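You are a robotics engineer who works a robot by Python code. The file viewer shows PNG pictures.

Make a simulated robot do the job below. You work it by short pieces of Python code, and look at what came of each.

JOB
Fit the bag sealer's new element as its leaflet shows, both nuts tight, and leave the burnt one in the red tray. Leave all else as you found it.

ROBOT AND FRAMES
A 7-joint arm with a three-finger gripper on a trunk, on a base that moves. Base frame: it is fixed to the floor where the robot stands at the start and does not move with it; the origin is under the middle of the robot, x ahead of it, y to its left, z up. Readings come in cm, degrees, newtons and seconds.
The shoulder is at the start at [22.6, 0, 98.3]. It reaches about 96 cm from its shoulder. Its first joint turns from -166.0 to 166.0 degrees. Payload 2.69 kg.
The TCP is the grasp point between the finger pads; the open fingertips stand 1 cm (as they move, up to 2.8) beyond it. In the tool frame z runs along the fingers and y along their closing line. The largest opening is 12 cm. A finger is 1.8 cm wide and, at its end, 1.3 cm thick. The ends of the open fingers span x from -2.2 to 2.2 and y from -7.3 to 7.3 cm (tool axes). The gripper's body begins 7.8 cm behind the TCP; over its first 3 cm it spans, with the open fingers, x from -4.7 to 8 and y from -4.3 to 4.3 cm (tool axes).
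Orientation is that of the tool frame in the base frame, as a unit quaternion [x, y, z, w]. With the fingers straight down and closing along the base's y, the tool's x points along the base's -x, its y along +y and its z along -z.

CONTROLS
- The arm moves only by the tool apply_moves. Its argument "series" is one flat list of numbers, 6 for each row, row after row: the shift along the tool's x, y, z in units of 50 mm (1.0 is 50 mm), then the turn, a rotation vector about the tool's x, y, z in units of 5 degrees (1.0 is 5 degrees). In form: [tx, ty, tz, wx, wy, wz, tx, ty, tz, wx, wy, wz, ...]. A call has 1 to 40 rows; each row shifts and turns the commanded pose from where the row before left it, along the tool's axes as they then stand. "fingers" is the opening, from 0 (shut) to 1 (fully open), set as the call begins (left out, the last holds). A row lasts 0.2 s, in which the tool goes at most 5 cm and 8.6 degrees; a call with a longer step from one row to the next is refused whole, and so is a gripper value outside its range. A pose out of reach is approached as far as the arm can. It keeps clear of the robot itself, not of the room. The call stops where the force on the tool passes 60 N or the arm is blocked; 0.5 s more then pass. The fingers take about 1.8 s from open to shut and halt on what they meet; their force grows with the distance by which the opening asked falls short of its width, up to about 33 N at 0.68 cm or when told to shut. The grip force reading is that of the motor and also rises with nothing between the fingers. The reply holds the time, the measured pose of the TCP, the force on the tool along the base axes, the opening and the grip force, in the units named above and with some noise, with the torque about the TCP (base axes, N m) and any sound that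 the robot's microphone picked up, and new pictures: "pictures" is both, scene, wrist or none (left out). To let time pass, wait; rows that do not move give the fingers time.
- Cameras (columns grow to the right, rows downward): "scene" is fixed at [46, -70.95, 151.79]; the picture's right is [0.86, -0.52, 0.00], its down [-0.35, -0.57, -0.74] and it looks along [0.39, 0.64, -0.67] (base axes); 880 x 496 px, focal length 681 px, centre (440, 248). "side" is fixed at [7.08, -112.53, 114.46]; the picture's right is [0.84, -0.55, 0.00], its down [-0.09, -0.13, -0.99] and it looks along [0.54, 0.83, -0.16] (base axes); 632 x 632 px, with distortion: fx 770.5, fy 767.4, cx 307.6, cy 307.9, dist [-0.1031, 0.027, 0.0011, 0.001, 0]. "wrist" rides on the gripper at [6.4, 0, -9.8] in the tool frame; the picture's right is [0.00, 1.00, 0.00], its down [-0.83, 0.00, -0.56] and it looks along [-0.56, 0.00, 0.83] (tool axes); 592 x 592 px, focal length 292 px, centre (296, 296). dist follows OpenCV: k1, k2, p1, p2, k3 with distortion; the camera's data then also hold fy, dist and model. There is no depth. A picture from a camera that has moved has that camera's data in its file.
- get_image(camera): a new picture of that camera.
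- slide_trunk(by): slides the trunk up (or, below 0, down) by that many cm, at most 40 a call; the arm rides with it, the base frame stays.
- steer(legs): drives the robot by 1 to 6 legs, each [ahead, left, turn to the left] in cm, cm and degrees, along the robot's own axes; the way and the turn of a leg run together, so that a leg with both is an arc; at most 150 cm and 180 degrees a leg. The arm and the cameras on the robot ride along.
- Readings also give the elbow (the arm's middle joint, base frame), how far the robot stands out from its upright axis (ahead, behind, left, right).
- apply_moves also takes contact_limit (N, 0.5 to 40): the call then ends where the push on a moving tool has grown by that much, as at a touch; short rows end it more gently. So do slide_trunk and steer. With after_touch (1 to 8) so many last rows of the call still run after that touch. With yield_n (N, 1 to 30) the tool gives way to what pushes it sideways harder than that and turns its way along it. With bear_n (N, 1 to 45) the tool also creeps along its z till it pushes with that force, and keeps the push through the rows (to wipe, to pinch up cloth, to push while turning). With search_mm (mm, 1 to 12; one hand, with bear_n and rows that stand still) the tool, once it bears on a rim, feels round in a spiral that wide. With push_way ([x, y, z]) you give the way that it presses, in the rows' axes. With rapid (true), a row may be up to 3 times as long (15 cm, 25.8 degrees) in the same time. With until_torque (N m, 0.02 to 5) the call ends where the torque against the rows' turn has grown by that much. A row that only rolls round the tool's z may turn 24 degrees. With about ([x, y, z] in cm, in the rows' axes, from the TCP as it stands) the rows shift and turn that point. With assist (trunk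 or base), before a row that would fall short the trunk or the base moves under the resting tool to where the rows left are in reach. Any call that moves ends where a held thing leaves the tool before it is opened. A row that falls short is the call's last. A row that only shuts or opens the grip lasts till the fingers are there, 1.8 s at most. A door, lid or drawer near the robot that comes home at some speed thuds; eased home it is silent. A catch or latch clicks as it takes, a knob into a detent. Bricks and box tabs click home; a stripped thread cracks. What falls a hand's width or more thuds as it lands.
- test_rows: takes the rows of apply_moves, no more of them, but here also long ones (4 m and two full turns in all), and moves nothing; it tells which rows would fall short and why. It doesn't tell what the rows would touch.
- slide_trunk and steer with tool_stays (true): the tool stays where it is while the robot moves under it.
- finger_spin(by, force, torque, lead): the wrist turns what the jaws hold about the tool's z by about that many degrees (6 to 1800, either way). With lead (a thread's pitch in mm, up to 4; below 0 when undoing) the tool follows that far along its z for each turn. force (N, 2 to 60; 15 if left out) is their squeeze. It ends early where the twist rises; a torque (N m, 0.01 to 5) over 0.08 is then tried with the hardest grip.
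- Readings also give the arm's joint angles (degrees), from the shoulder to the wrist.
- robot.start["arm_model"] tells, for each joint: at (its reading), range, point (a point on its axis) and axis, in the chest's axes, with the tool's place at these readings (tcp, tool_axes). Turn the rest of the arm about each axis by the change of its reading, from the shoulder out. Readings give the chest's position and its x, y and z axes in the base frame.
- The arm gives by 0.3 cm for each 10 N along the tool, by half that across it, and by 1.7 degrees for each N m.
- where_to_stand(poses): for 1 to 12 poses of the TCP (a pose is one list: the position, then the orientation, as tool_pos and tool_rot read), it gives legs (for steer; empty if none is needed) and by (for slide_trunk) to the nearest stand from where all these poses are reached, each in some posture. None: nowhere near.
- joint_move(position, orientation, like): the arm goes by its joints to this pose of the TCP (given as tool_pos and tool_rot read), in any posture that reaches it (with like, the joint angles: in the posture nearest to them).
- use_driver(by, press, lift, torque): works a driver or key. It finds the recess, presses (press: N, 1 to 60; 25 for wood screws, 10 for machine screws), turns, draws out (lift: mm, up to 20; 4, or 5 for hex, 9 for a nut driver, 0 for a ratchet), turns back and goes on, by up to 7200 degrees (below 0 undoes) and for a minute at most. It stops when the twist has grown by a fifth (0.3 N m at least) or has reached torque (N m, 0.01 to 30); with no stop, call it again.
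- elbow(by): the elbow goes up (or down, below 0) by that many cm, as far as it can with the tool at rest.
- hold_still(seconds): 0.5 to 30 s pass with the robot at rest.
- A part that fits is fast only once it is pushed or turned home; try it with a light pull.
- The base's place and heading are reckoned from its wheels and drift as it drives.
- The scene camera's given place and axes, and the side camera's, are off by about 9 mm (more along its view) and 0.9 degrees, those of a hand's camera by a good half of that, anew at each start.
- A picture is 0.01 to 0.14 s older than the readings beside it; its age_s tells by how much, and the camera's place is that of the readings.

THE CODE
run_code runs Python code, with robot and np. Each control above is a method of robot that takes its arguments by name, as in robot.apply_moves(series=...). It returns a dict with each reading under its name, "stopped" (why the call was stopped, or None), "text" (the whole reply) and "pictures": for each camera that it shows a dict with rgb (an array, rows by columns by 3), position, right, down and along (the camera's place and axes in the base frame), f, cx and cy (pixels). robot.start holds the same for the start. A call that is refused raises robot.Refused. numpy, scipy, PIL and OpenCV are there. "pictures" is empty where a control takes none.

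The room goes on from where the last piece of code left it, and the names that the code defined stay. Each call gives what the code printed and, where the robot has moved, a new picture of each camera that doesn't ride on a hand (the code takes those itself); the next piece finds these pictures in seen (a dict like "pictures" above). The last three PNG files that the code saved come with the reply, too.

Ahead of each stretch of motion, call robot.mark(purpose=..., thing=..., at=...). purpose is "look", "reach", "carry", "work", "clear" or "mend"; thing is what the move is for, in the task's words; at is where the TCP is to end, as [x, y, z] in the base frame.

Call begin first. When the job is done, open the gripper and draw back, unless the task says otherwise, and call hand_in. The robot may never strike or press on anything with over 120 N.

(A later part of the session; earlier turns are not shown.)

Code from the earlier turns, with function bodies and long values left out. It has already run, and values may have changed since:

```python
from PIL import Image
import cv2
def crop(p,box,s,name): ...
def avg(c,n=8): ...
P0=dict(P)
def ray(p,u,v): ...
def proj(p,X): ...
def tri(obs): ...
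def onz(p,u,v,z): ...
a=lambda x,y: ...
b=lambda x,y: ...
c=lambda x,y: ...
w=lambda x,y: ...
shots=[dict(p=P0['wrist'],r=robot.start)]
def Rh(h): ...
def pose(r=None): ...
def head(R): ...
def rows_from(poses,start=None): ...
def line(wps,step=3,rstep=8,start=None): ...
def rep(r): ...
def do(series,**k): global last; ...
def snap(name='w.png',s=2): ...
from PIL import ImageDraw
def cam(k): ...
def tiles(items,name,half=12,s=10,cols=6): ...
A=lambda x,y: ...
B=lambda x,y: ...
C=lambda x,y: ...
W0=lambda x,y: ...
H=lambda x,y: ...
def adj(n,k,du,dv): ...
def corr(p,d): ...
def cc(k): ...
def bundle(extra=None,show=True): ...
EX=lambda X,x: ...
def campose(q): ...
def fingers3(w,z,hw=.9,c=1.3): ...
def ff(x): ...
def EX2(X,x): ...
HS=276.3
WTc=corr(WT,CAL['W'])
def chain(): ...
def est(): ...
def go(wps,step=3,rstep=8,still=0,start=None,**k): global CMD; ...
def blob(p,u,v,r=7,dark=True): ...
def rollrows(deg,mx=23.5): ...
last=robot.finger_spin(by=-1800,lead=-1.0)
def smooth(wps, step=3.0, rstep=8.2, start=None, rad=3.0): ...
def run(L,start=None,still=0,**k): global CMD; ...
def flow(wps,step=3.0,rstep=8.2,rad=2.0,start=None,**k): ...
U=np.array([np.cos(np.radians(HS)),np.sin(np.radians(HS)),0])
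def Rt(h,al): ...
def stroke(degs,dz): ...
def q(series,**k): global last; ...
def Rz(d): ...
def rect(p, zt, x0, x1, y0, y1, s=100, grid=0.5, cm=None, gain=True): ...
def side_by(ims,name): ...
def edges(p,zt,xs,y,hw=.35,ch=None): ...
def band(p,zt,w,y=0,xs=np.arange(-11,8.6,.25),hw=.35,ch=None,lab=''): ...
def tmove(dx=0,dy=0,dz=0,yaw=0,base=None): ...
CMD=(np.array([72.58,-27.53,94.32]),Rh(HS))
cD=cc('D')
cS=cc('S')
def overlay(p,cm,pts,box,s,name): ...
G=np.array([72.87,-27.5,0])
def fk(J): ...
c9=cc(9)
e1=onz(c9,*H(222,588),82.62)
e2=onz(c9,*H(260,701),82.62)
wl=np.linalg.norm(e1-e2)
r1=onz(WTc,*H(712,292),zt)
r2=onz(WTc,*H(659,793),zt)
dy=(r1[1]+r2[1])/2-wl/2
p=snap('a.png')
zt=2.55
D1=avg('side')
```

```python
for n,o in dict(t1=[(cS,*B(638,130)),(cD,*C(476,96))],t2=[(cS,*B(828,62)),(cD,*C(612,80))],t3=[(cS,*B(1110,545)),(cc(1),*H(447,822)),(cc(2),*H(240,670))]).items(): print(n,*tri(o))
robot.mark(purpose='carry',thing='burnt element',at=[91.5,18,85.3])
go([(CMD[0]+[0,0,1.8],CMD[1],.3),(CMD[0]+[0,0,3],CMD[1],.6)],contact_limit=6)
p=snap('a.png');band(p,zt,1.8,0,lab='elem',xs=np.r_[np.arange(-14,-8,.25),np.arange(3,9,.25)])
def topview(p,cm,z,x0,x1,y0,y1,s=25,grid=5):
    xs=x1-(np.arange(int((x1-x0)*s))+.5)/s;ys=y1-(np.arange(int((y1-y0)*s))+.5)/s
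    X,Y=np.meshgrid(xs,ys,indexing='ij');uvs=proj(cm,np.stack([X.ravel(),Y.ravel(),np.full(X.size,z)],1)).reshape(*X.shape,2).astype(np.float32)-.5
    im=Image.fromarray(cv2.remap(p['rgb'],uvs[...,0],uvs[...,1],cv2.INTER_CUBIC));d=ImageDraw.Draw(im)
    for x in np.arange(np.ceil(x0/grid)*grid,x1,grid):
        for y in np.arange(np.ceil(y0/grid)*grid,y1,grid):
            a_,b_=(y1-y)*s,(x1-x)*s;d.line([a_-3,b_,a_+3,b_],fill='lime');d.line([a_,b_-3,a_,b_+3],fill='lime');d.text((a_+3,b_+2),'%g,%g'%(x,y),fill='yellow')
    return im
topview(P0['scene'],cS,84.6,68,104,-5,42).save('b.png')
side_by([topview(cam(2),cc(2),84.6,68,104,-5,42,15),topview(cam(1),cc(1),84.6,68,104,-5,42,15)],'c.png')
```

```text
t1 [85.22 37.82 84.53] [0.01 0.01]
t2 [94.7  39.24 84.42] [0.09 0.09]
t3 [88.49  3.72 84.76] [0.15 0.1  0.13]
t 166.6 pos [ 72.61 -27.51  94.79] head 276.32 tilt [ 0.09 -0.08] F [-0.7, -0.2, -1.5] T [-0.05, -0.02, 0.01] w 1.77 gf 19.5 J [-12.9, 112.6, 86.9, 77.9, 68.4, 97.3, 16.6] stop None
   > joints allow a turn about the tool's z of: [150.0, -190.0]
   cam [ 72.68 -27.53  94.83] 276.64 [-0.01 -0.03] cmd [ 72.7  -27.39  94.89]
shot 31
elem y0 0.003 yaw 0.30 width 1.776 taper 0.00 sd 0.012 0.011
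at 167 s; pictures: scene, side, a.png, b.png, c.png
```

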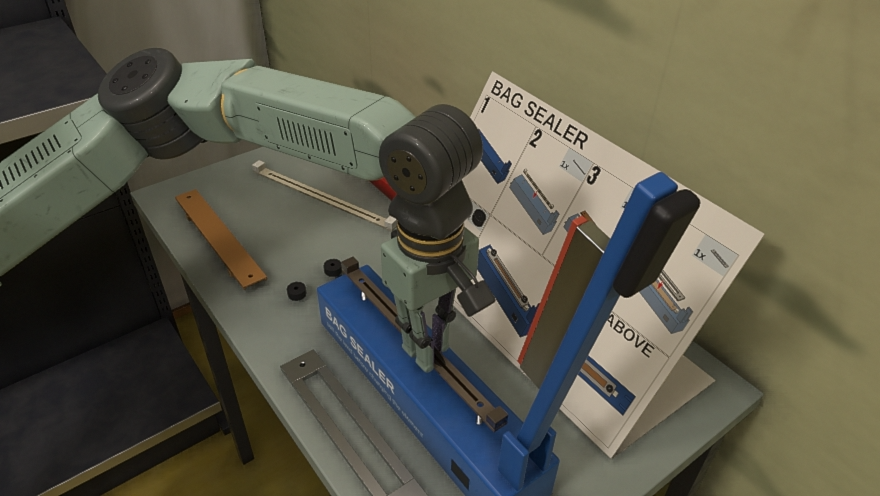

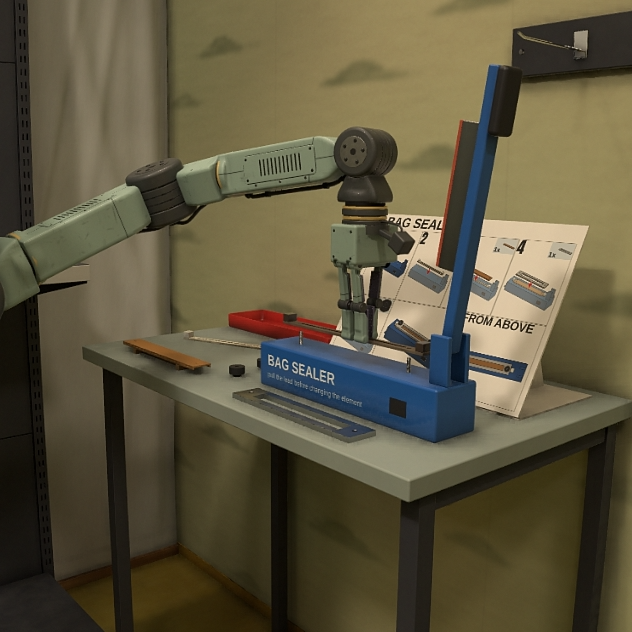

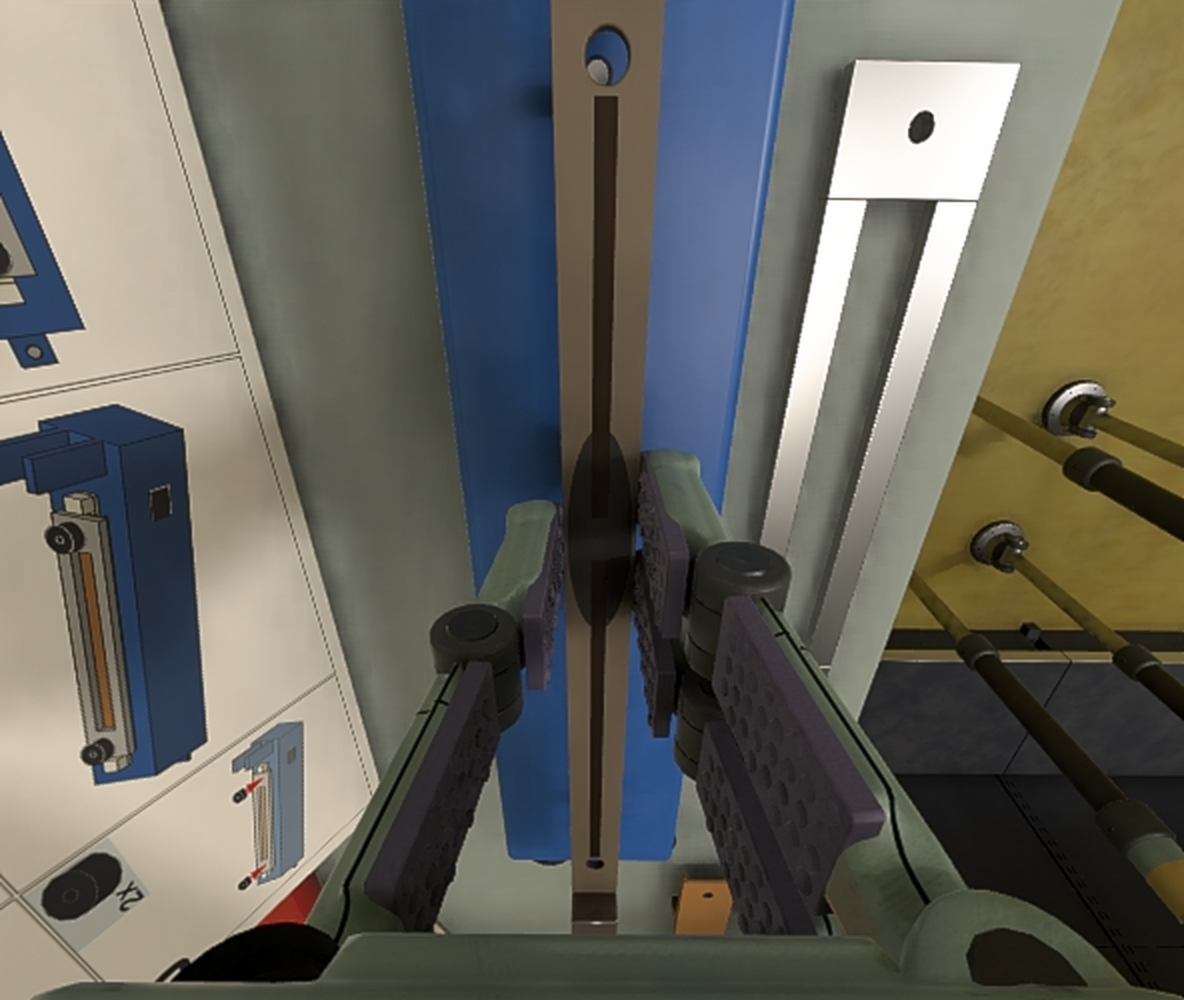

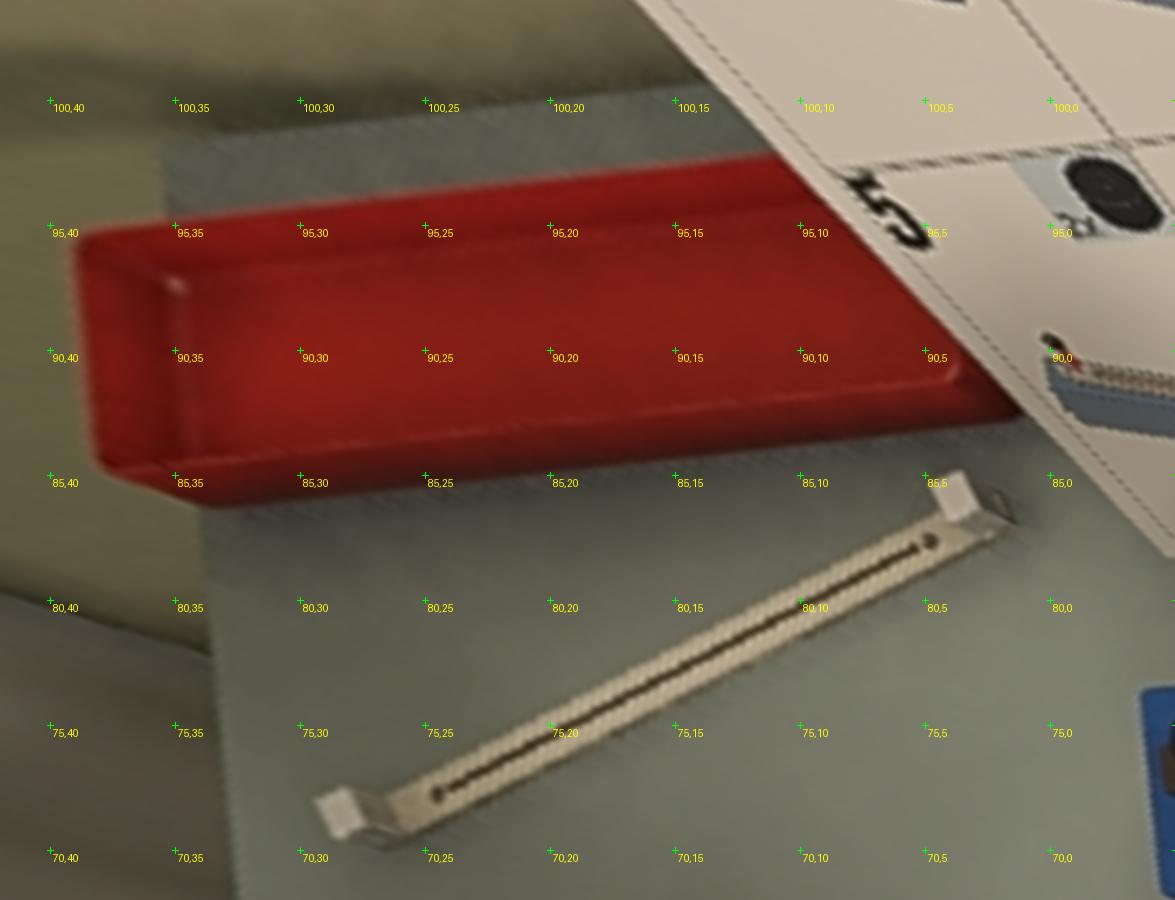

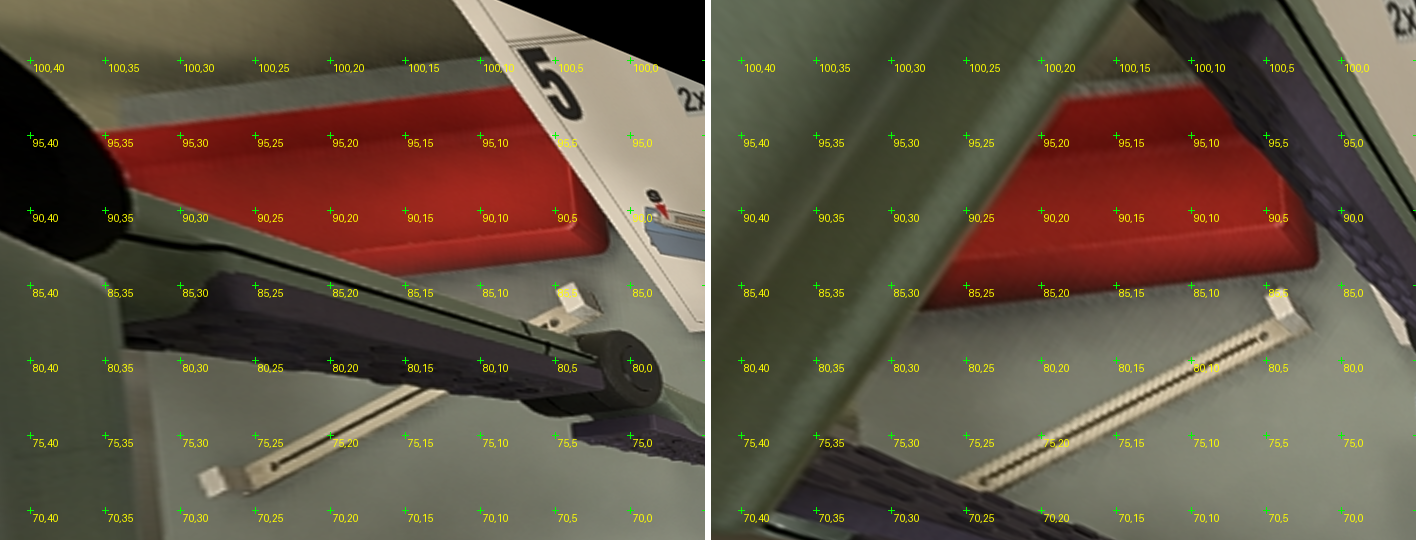

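```python
TP=np.array([92.1,18.7,0])
flow([([73.5,-18,96],Rh(HS)),([78.5,12,95],Rh(HS)),(TP+[0,0,92],Rh(HS)),(TP+[0,0,88.3],Rh(HS))],step=3.8,rad=4)
print(last['elbow'])
p=snap('a.png');S1=avg('scene');crop(S1,(290,60,490,240),6,'b.png')
```

```text
t 170.7 pos [90.7  17.84 91.55] head 276.32 tilt [0.08 0.09] F [-0.6, 0.6, -0.7] T [-0.01, 0.0, 0.04] w 1.77 gf 19.0 J [-18.2, 103.4, 91.2, 6.9, 87.3, 103.0, 94.8] stop None
   > out of reach, approached as far as the arm can: row 16 (row 16: the arm is stretched; short by 1.1 cm and 0.0 degrees)
   > joints allow a turn about the tool's z of: [80.0, -260.0]
   cam [90.85 17.76 91.54] 276.61 [0.07 0.18] cmd [92.1 18.7 88.3]
[56.92, 7.27, 106.9]
shot 32
at 171 s; pictures: scene, side, a.png, b.png
```

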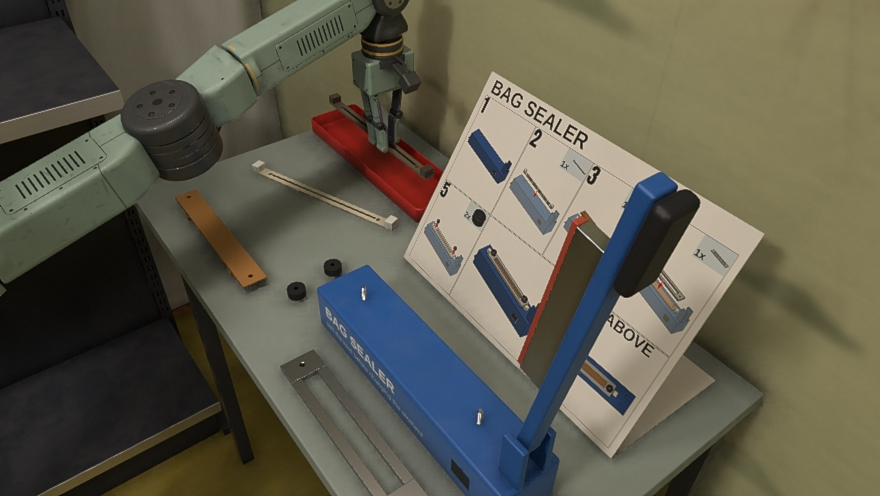

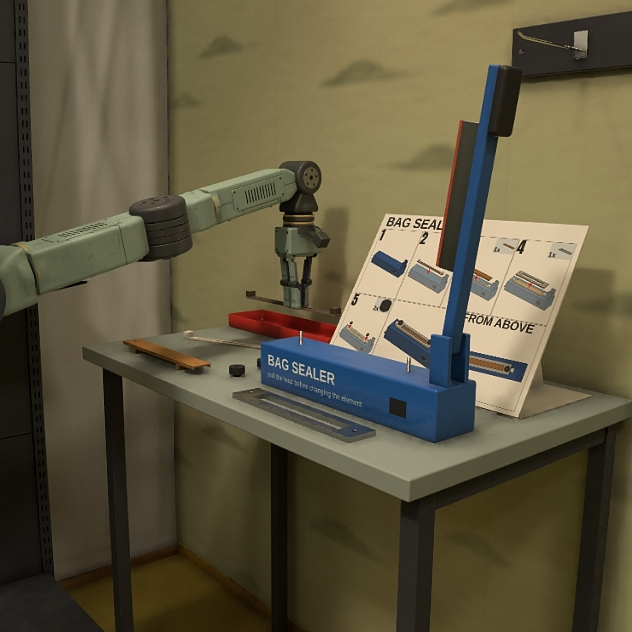

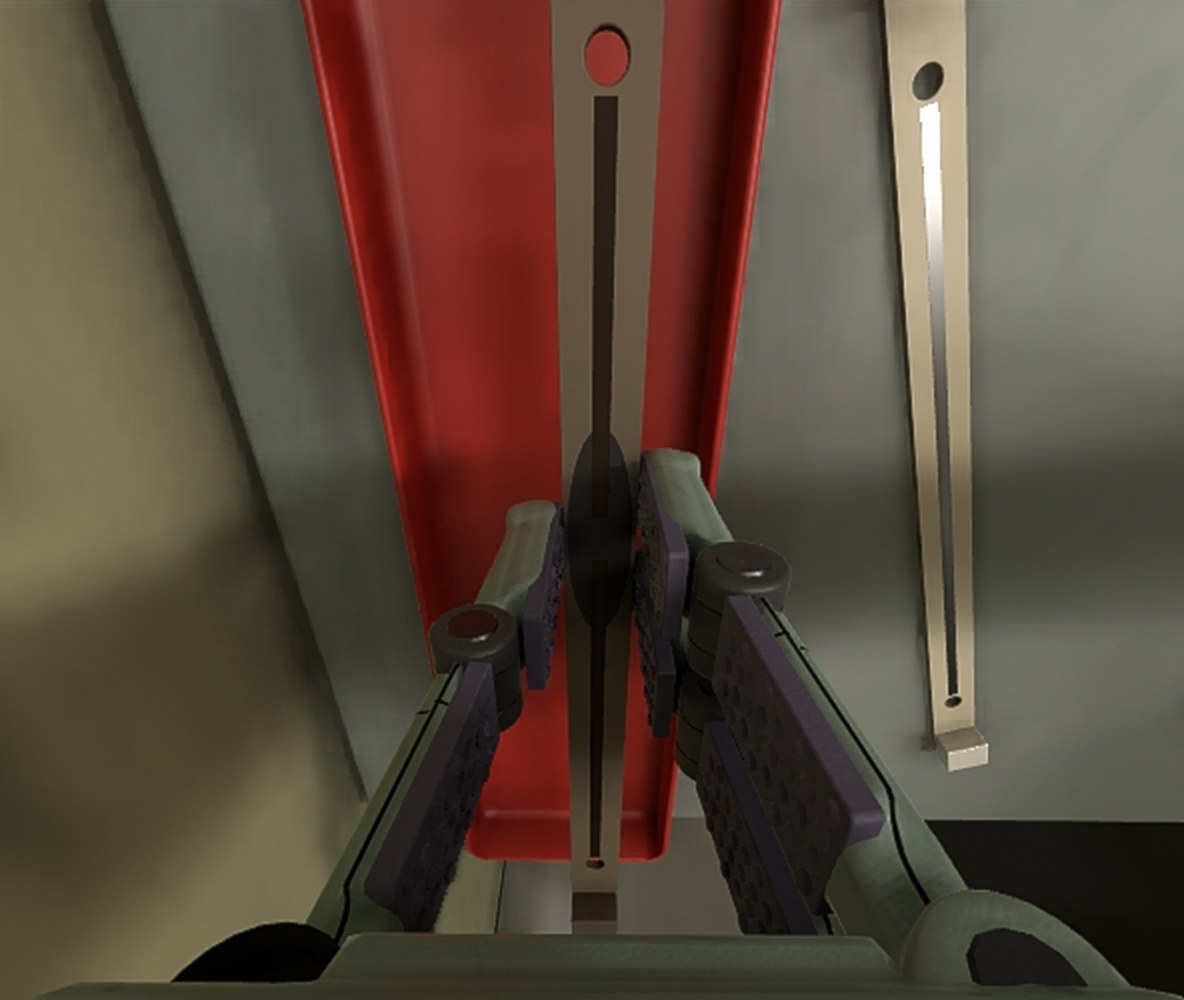

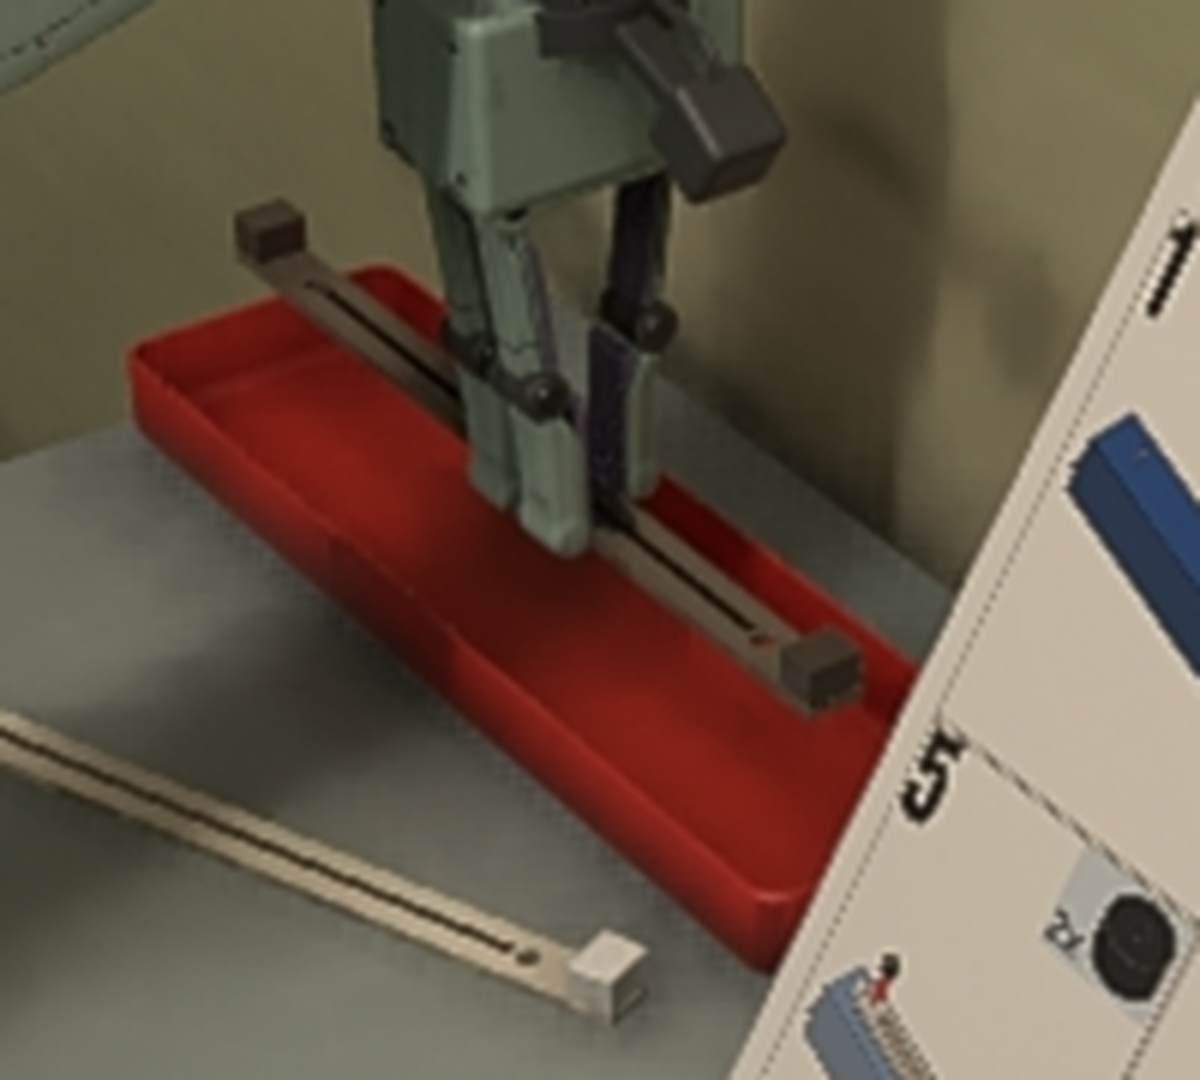

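```python
CMD=est()
zt=CMD[0][2]-84.55
print(onz(WTc,*H(780,2),zt),onz(WTc,*H(302,2),zt),onz(WTc,*H(560,861),zt))
TP=np.array([91.15,18.45,0])
L=smooth([(TP+[-.1,-.1,88.3],Rh(HS)),(TP+[0,0,85.9],Rh(HS))],step=2,rad=1)
L2=line([(TP+[0,0,84.8],Rh(HS))],.1,8,L[-1])
t=robot.test_rows(series=rows_from(L+L2,CMD))['text'];print(t)
if t.startswith('every'):
    run(L);run(L2,contact_limit=2.5)
    p=snap('a.png');S1=avg('scene');crop(S1,(290,60,490,240),6,'b.png')
```

```text
[10.41  3.73  6.99] [10.41 -6.32  6.99] [-21.    -1.82   6.99]
every row is in reach
t 172.1 pos [91.2  18.61 85.73] head 275.75 tilt [0.16 0.01] F [-0.2, 0.6, -0.2] T [0.0, -0.04, 0.0] w 1.77 gf 19.6 J [-27.8, 98.8, 89.3, 25.0, 86.9, 98.1, 86.8] stop None
   > joints allow a turn about the tool's z of: [80.0, -260.0]
   cam [91.4  18.67 85.69] 276.11 [0.15 0.04] cmd [91.15 18.45 85.9 ]
t 174.2 pos [91.12 18.48 85.31] head 275.75 tilt [0.16 0.01] F [-0.1, 0.6, 0.6] T [-0.09, -0.01, -0.04] w 1.77 gf 19.4 J [-28.3, 98.3, 89.4, 26.0, 86.9, 97.7, 86.2] stop stopped in row 8: the force on the tool changed by as much as was asked; the commanded pose now lies on the row's line, as far along as the tool got
   > joints allow a turn about the tool's z of: [80.0, -260.0]
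   > stopped in row 8: the force on the tool changed by as much as was asked; the commanded pose now lies on the row's line, as far along as the tool got
   cam [91.18 18.69 85.11] 276.00 [ 0.08 -0.05] cmd [91.15 18.58 85.21]
shot 33
at 174 s; pictures: scene, side, a.png, b.png
```

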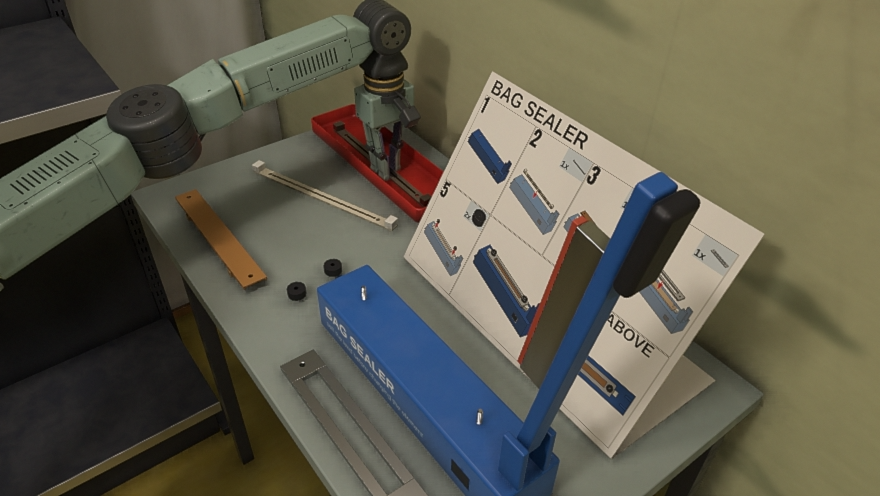

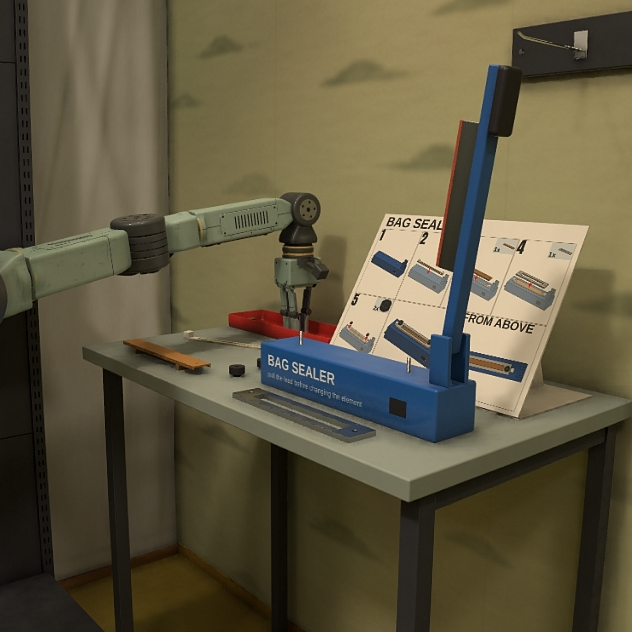

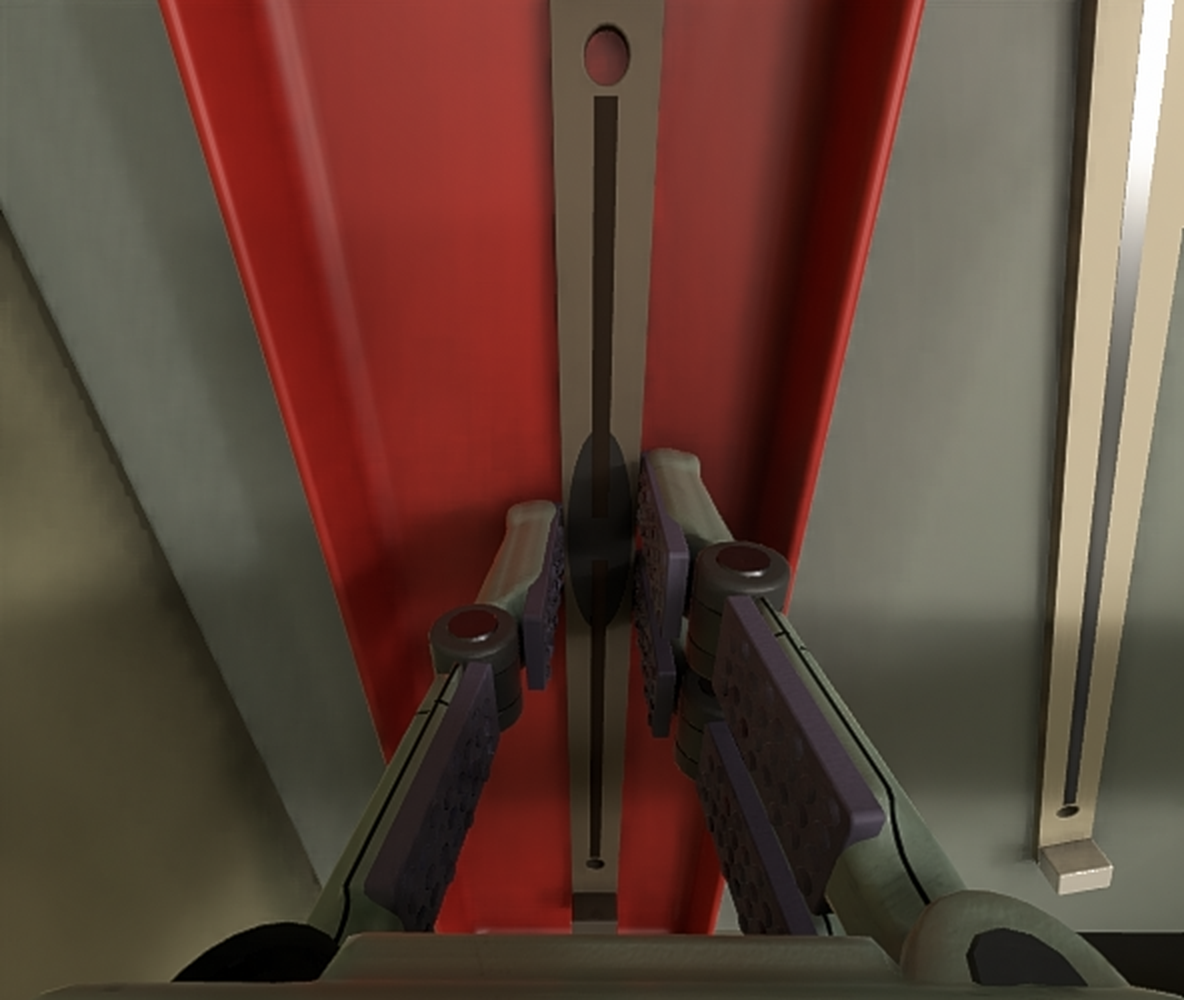

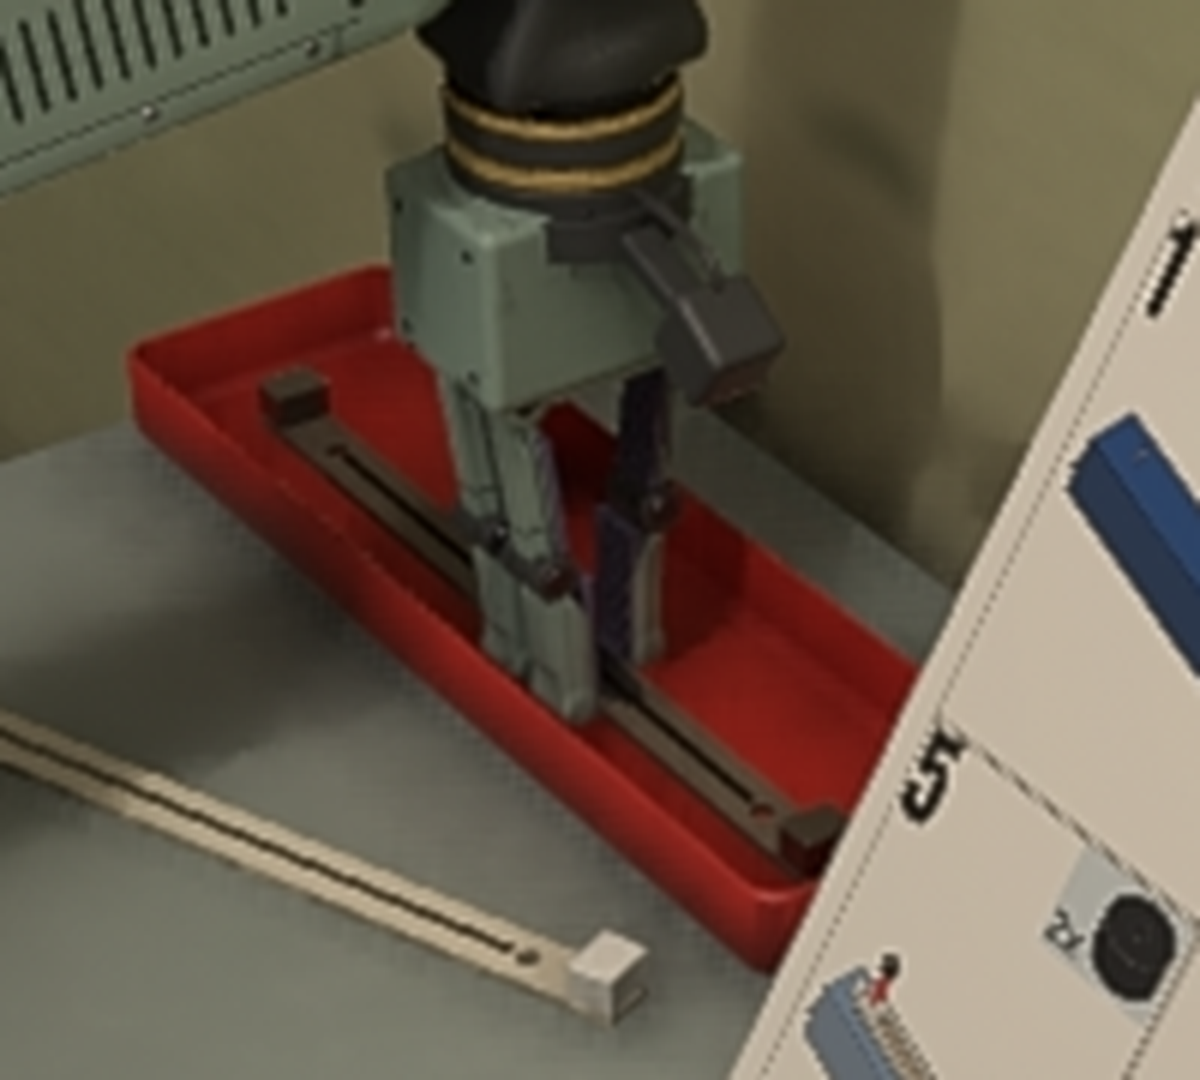

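```python
hB=onz(cc(32),*H(928,81),82.22);hA=onz(cc(32),*H(953,701.5),82.22);print(hA,hB,np.linalg.norm(hA-hB),onz(cS,*B(936,582),82.22),onz(cS,*B(452,378),82.22))
ue=(hB-hA)/np.linalg.norm(hB-hA);he=np.degrees(np.arctan2(ue[1],ue[0]))%360;NE=hB-ue*8.8;NE[2]=0;print(he,NE)
robot.mark(purpose='clear',thing='burnt element',at=[90.7,18.4,89])
do([0.]*6,fingers=0.24)
robot.mark(purpose='reach',thing='new element',at=list(NE+[0,0,84.9]))
L=smooth([([90.6,18.4,90],Rh(HS)),(NE+[1,0,89.8],Rh(he-3)),(NE+[0,0,86.2],Rh(he))],step=3,rad=1.8)
print(robot.test_rows(series=rows_from(L,CMD))['text'])
run(L)
p=snap('a.png');zt=3.95
band(p,zt,1.8,0,lab='elem',hw=.5)
side_by([rect(p,zt,7.5,10,-1.25,1.25,200),rect(p,zt,-17.5,-13,-1.25,1.25,200)],'b.png')
```

```text
[73.34 27.84 82.22] [83.79  7.46 82.22] 22.898642372031727 [83.63  7.54 82.22] [73.09 27.89 82.22]
297.13158168302044 [79.77 15.29  0.  ]
t 175.2 pos [91.12 18.48 85.32] head 275.75 tilt [0.16 0.01] F [0.0, 0.4, -0.4] T [-0.02, 0.01, 0.02] w 2.85 gf 0.0 J [-28.3, 98.3, 89.3, 26.0, 86.9, 97.7, 86.2] stop None
   > mean force: [0.31, -0.15, 0.24]
   > joints allow a turn about the tool's z of: [80.0, -260.0]
every row is in reach
t 177.5 pos [79.79 15.15 86.21] head 296.97 tilt [-0.04  0.16] F [-0.7, 0.0, 0.0] T [0.02, -0.01, 0.0] w 2.85 gf 0.1 J [-54.8, 100.0, 85.0, 78.4, 81.2, 96.9, 38.3] stop None
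   > joints allow a turn about the tool's z of: [130.0, -220.0]
   cam [79.85 15.26 86.21] 297.26 [-0.19  0.07] cmd [79.77 15.29 86.2 ]
shot 34
elem y0 0.041 yaw 0.18 width 1.783 taper 0.01 sd 0.007 0.009
at 177 s; pictures: scene, side, a.png, b.png
```

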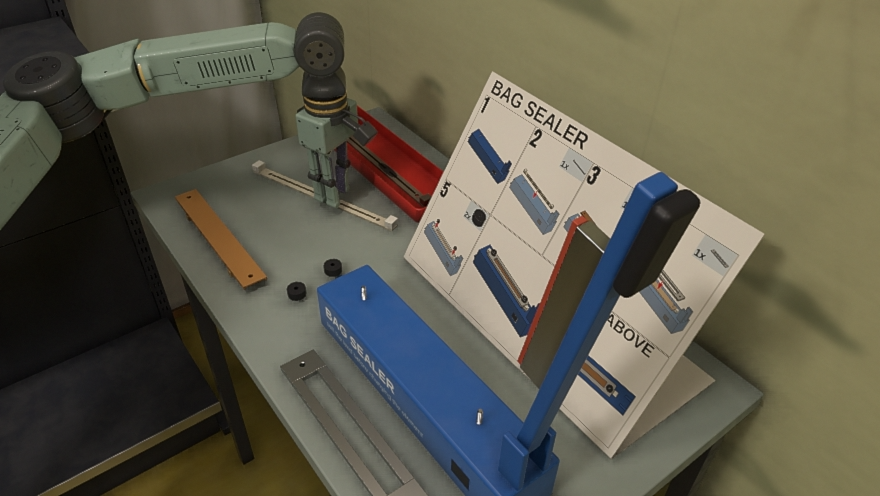

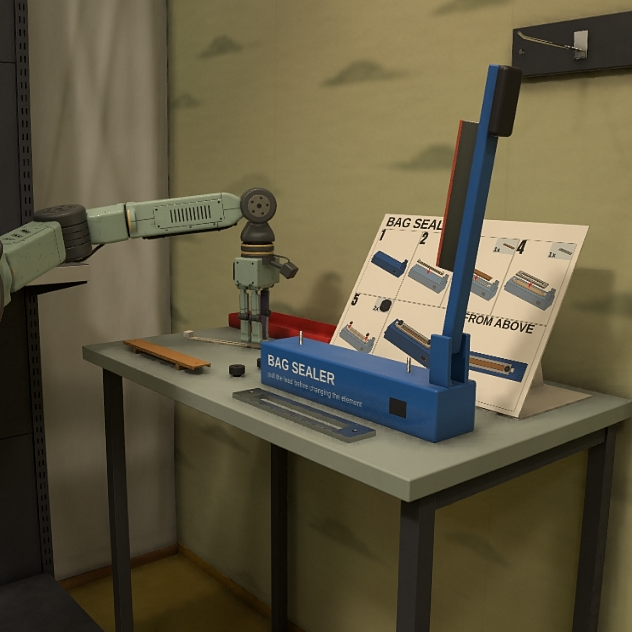

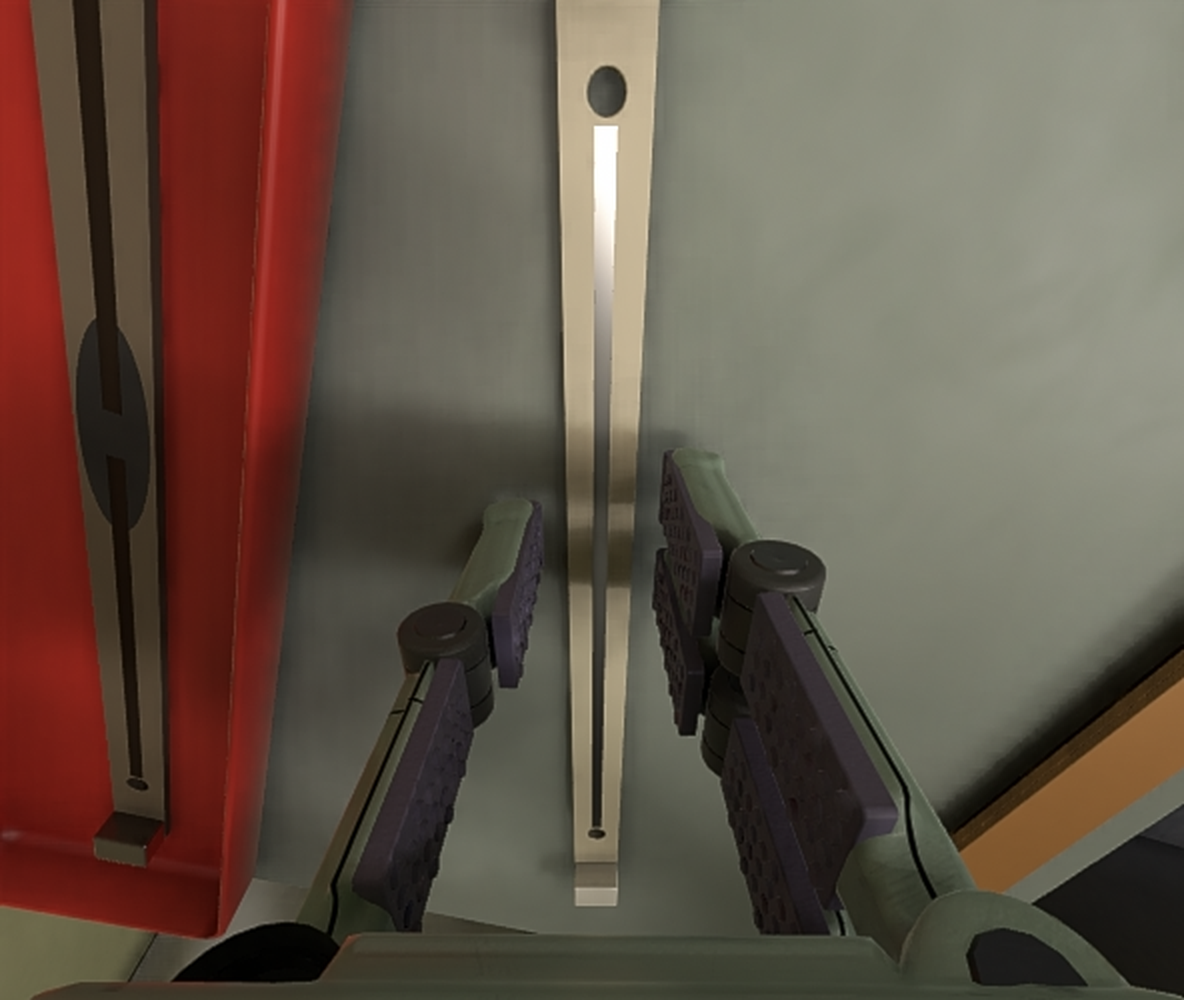

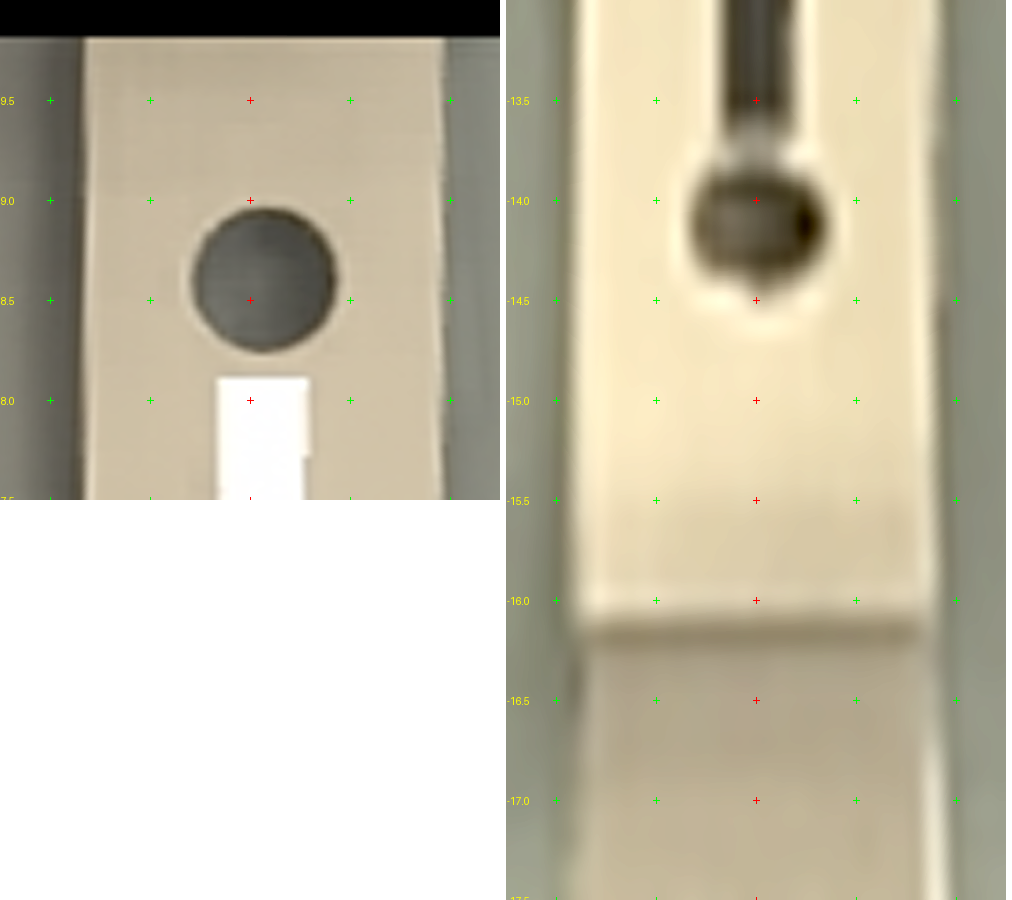

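```python
go([(*tmove(-.1,.03,1.0,.1),.5),(*tmove(-.1,.03,1.9,.1),.1)],contact_limit=2.5)
do([0.]*6,fingers=0.10)
p=snap('a.png');zt=2.6
band(p,zt,1.8,0,lab='elem',xs=np.r_[np.arange(-14,-8,.25),np.arange(3,9,.25)])
side_by([rect(p,zt,7.5,10,-1.25,1.25,200),rect(p,zt,-17.5,-13,-1.25,1.25,200)],'b.png')
```

```text
t 179.9 pos [79.76 15.36 84.84] head 296.97 tilt [-0.14  0.22] F [-0.4, 0.4, -0.1] T [0.0, -0.02, -0.01] w 2.85 gf 0.0 J [-55.0, 99.0, 85.9, 79.1, 82.0, 95.8, 38.2] stop stopped in row 10: the force on the tool changed by as much as was asked; the commanded pose now lies on the row's line, as far along as the tool got
   > joints allow a turn about the tool's z of: [130.0, -220.0]
   > stopped in row 10: the force on the tool changed by as much as was asked; the commanded pose now lies on the row's line, as far along as the tool got
   cam [79.76 15.24 84.99] 297.28 [-0.19  0.07] cmd [79.76 15.3  84.91]
t 181.2 pos [79.75 15.36 84.83] head 296.97 tilt [-0.14  0.22] F [-0.9, -0.4, 1.0] T [-0.02, 0.0, -0.01] w 1.8 gf 26.1 J [-55.0, 99.0, 85.9, 79.1, 82.0, 95.8, 38.2] stop None
   > mean force: [-0.24, -0.05, -0.02]
   > joints allow a turn about the tool's z of: [130.0, -220.0]
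shot 35
elem y0 0.004 yaw 0.02 width 1.785 taper 0.05 sd 0.007 0.005
at 181 s; pictures: scene, side, a.png, b.png
```

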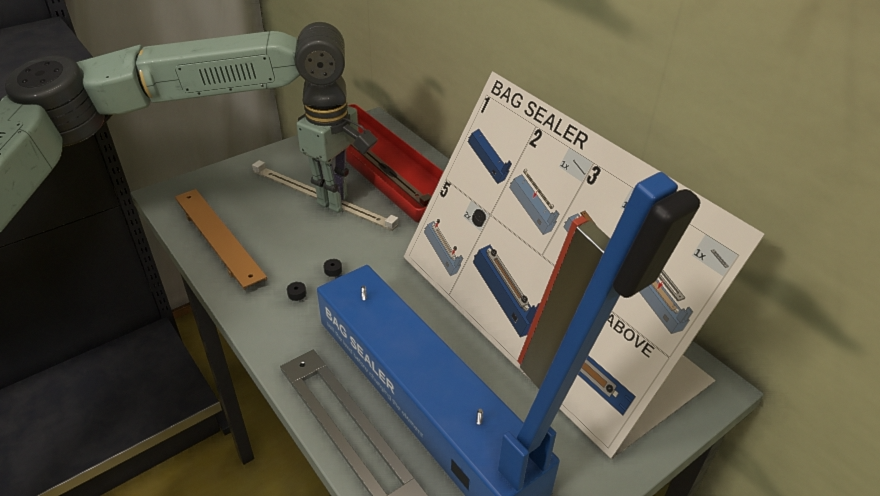

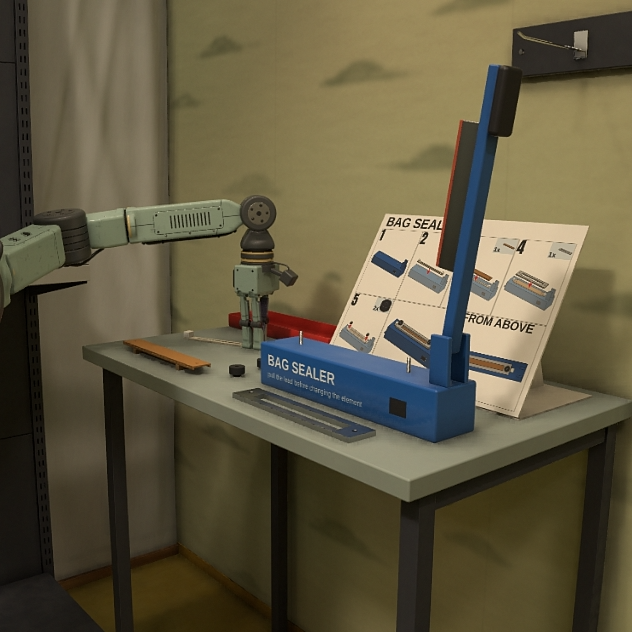

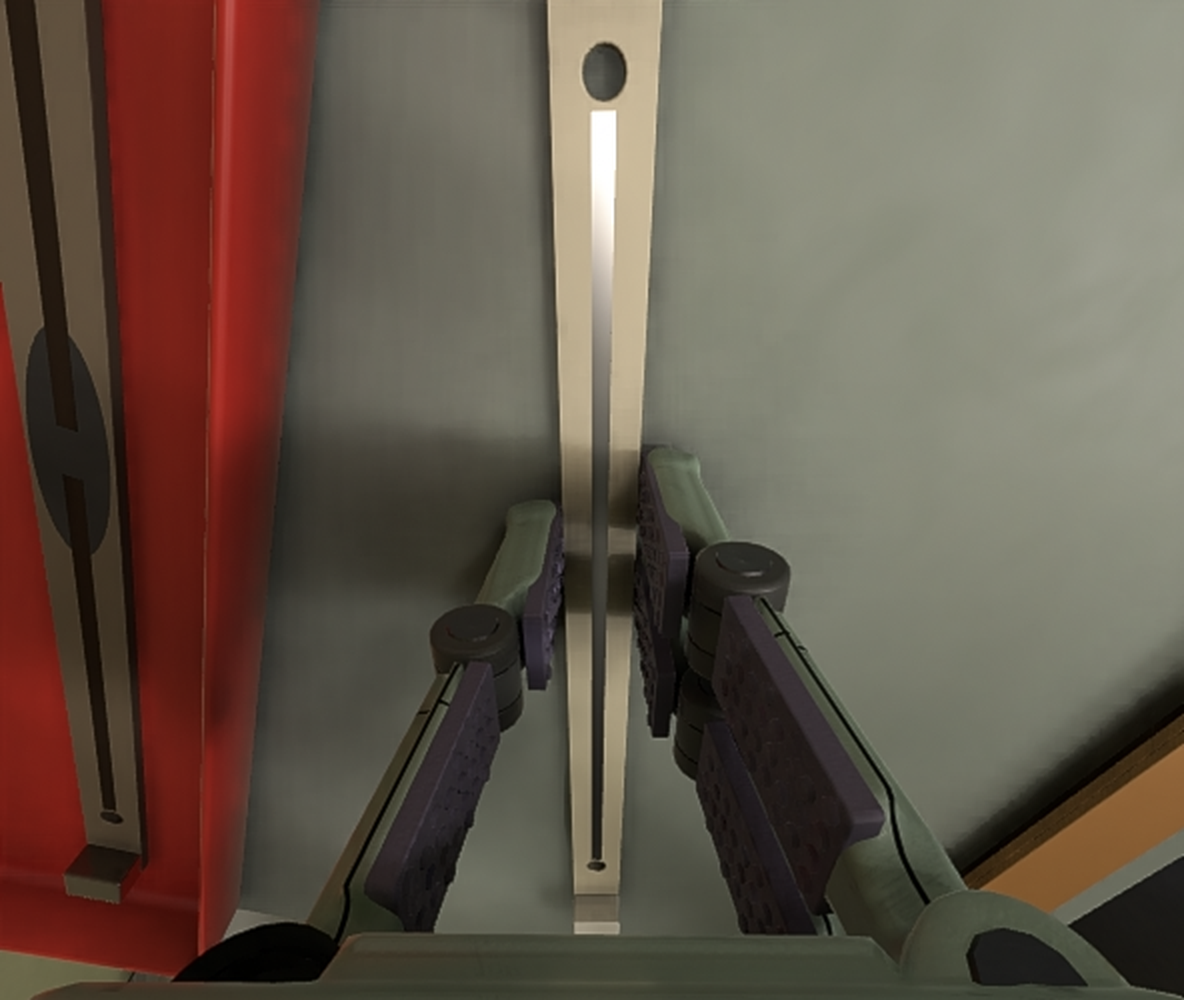

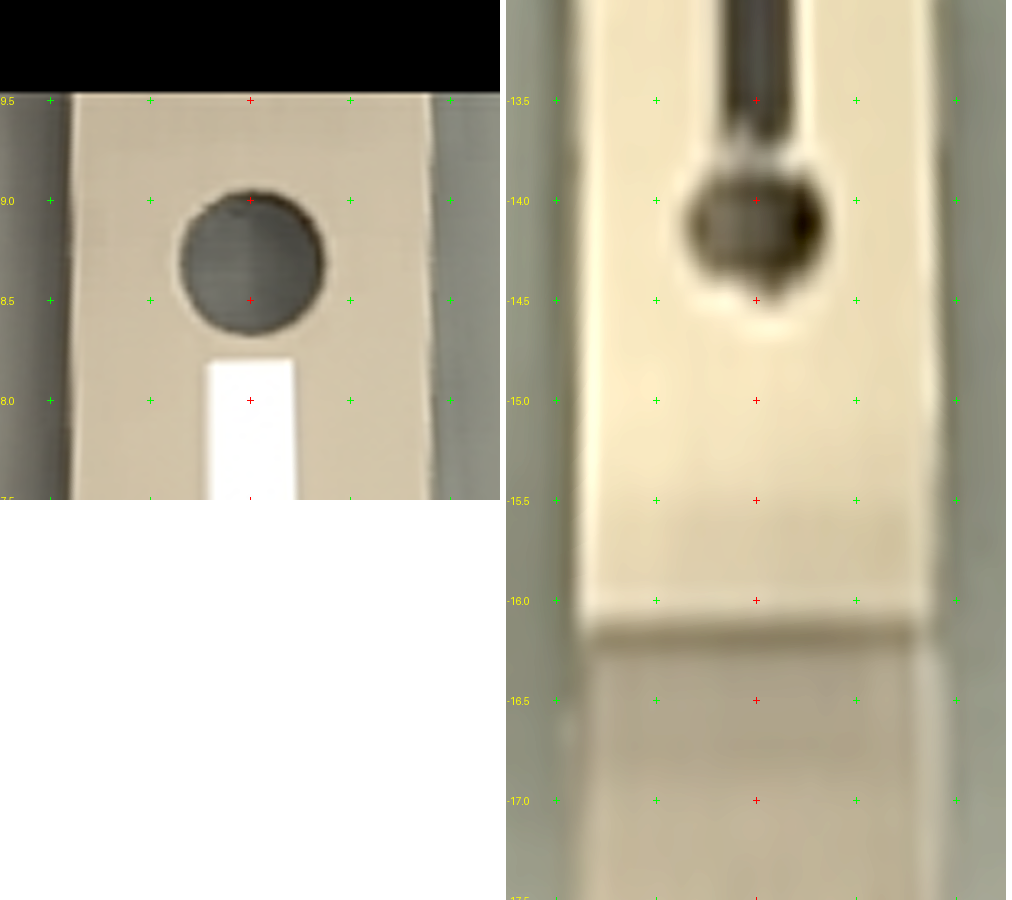

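```python
EP=np.array([72.8,-27.62,0])
robot.mark(purpose='carry',thing='new element',at=list(EP+[0,0,91.9]))
flow([(CMD[0]+[0,0,4],CMD[1]),([74.5,10,95.5],Rh(HS+3)),(EP+[0,0,96.2]-U*1.5,Rh(HS)),(EP+[0,0,94.45],Rh(HS))],step=3.3,rad=2,still=1)
p=snap('a.png');zt=2.6
band(p,zt,1.8,0,lab='elem',xs=np.r_[np.arange(-14,-8,.25),np.arange(3,9,.25)])
band(p,zt+.5+2.55,7.8,0,xs=np.r_[np.arange(-18,-9,.25),np.arange(2,9,.25)],lab='body')
side_by([rect(p,zt,7.5,10,-1.25,1.25,200),rect(p,zt+.85,7.5,10,-1.25,1.25,200),rect(p,zt,-17.5,-13,-1.25,1.25,200)],'b.png')
D1=avg('side');crop(D1,(275,305,440,385),9,'c.png')
```

```text
t 185.3 pos [ 72.64 -27.68  94.54] head 276.49 tilt [ 0.09 -0.24] F [-0.7, 0.5, 0.2] T [-0.04, -0.01, -0.01] w 1.8 gf 25.5 J [-12.8, 110.5, 84.7, 78.2, 70.8, 98.7, 15.6] stop None
   > joints allow a turn about the tool's z of: [150.0, -190.0]
   cam [ 72.74 -27.61  94.59] 276.74 [ 0.08 -0.3 ] cmd [ 72.8  -27.62  94.45]
shot 36
elem y0 0.001 yaw 0.06 width 1.799 taper 0.01 sd 0.005 0.006
body y0 -0.139 yaw 0.14 width 7.790 taper -0.92 sd 0.015 0.196
at 185 s; pictures: scene, side, a.png, b.png, c.png
```

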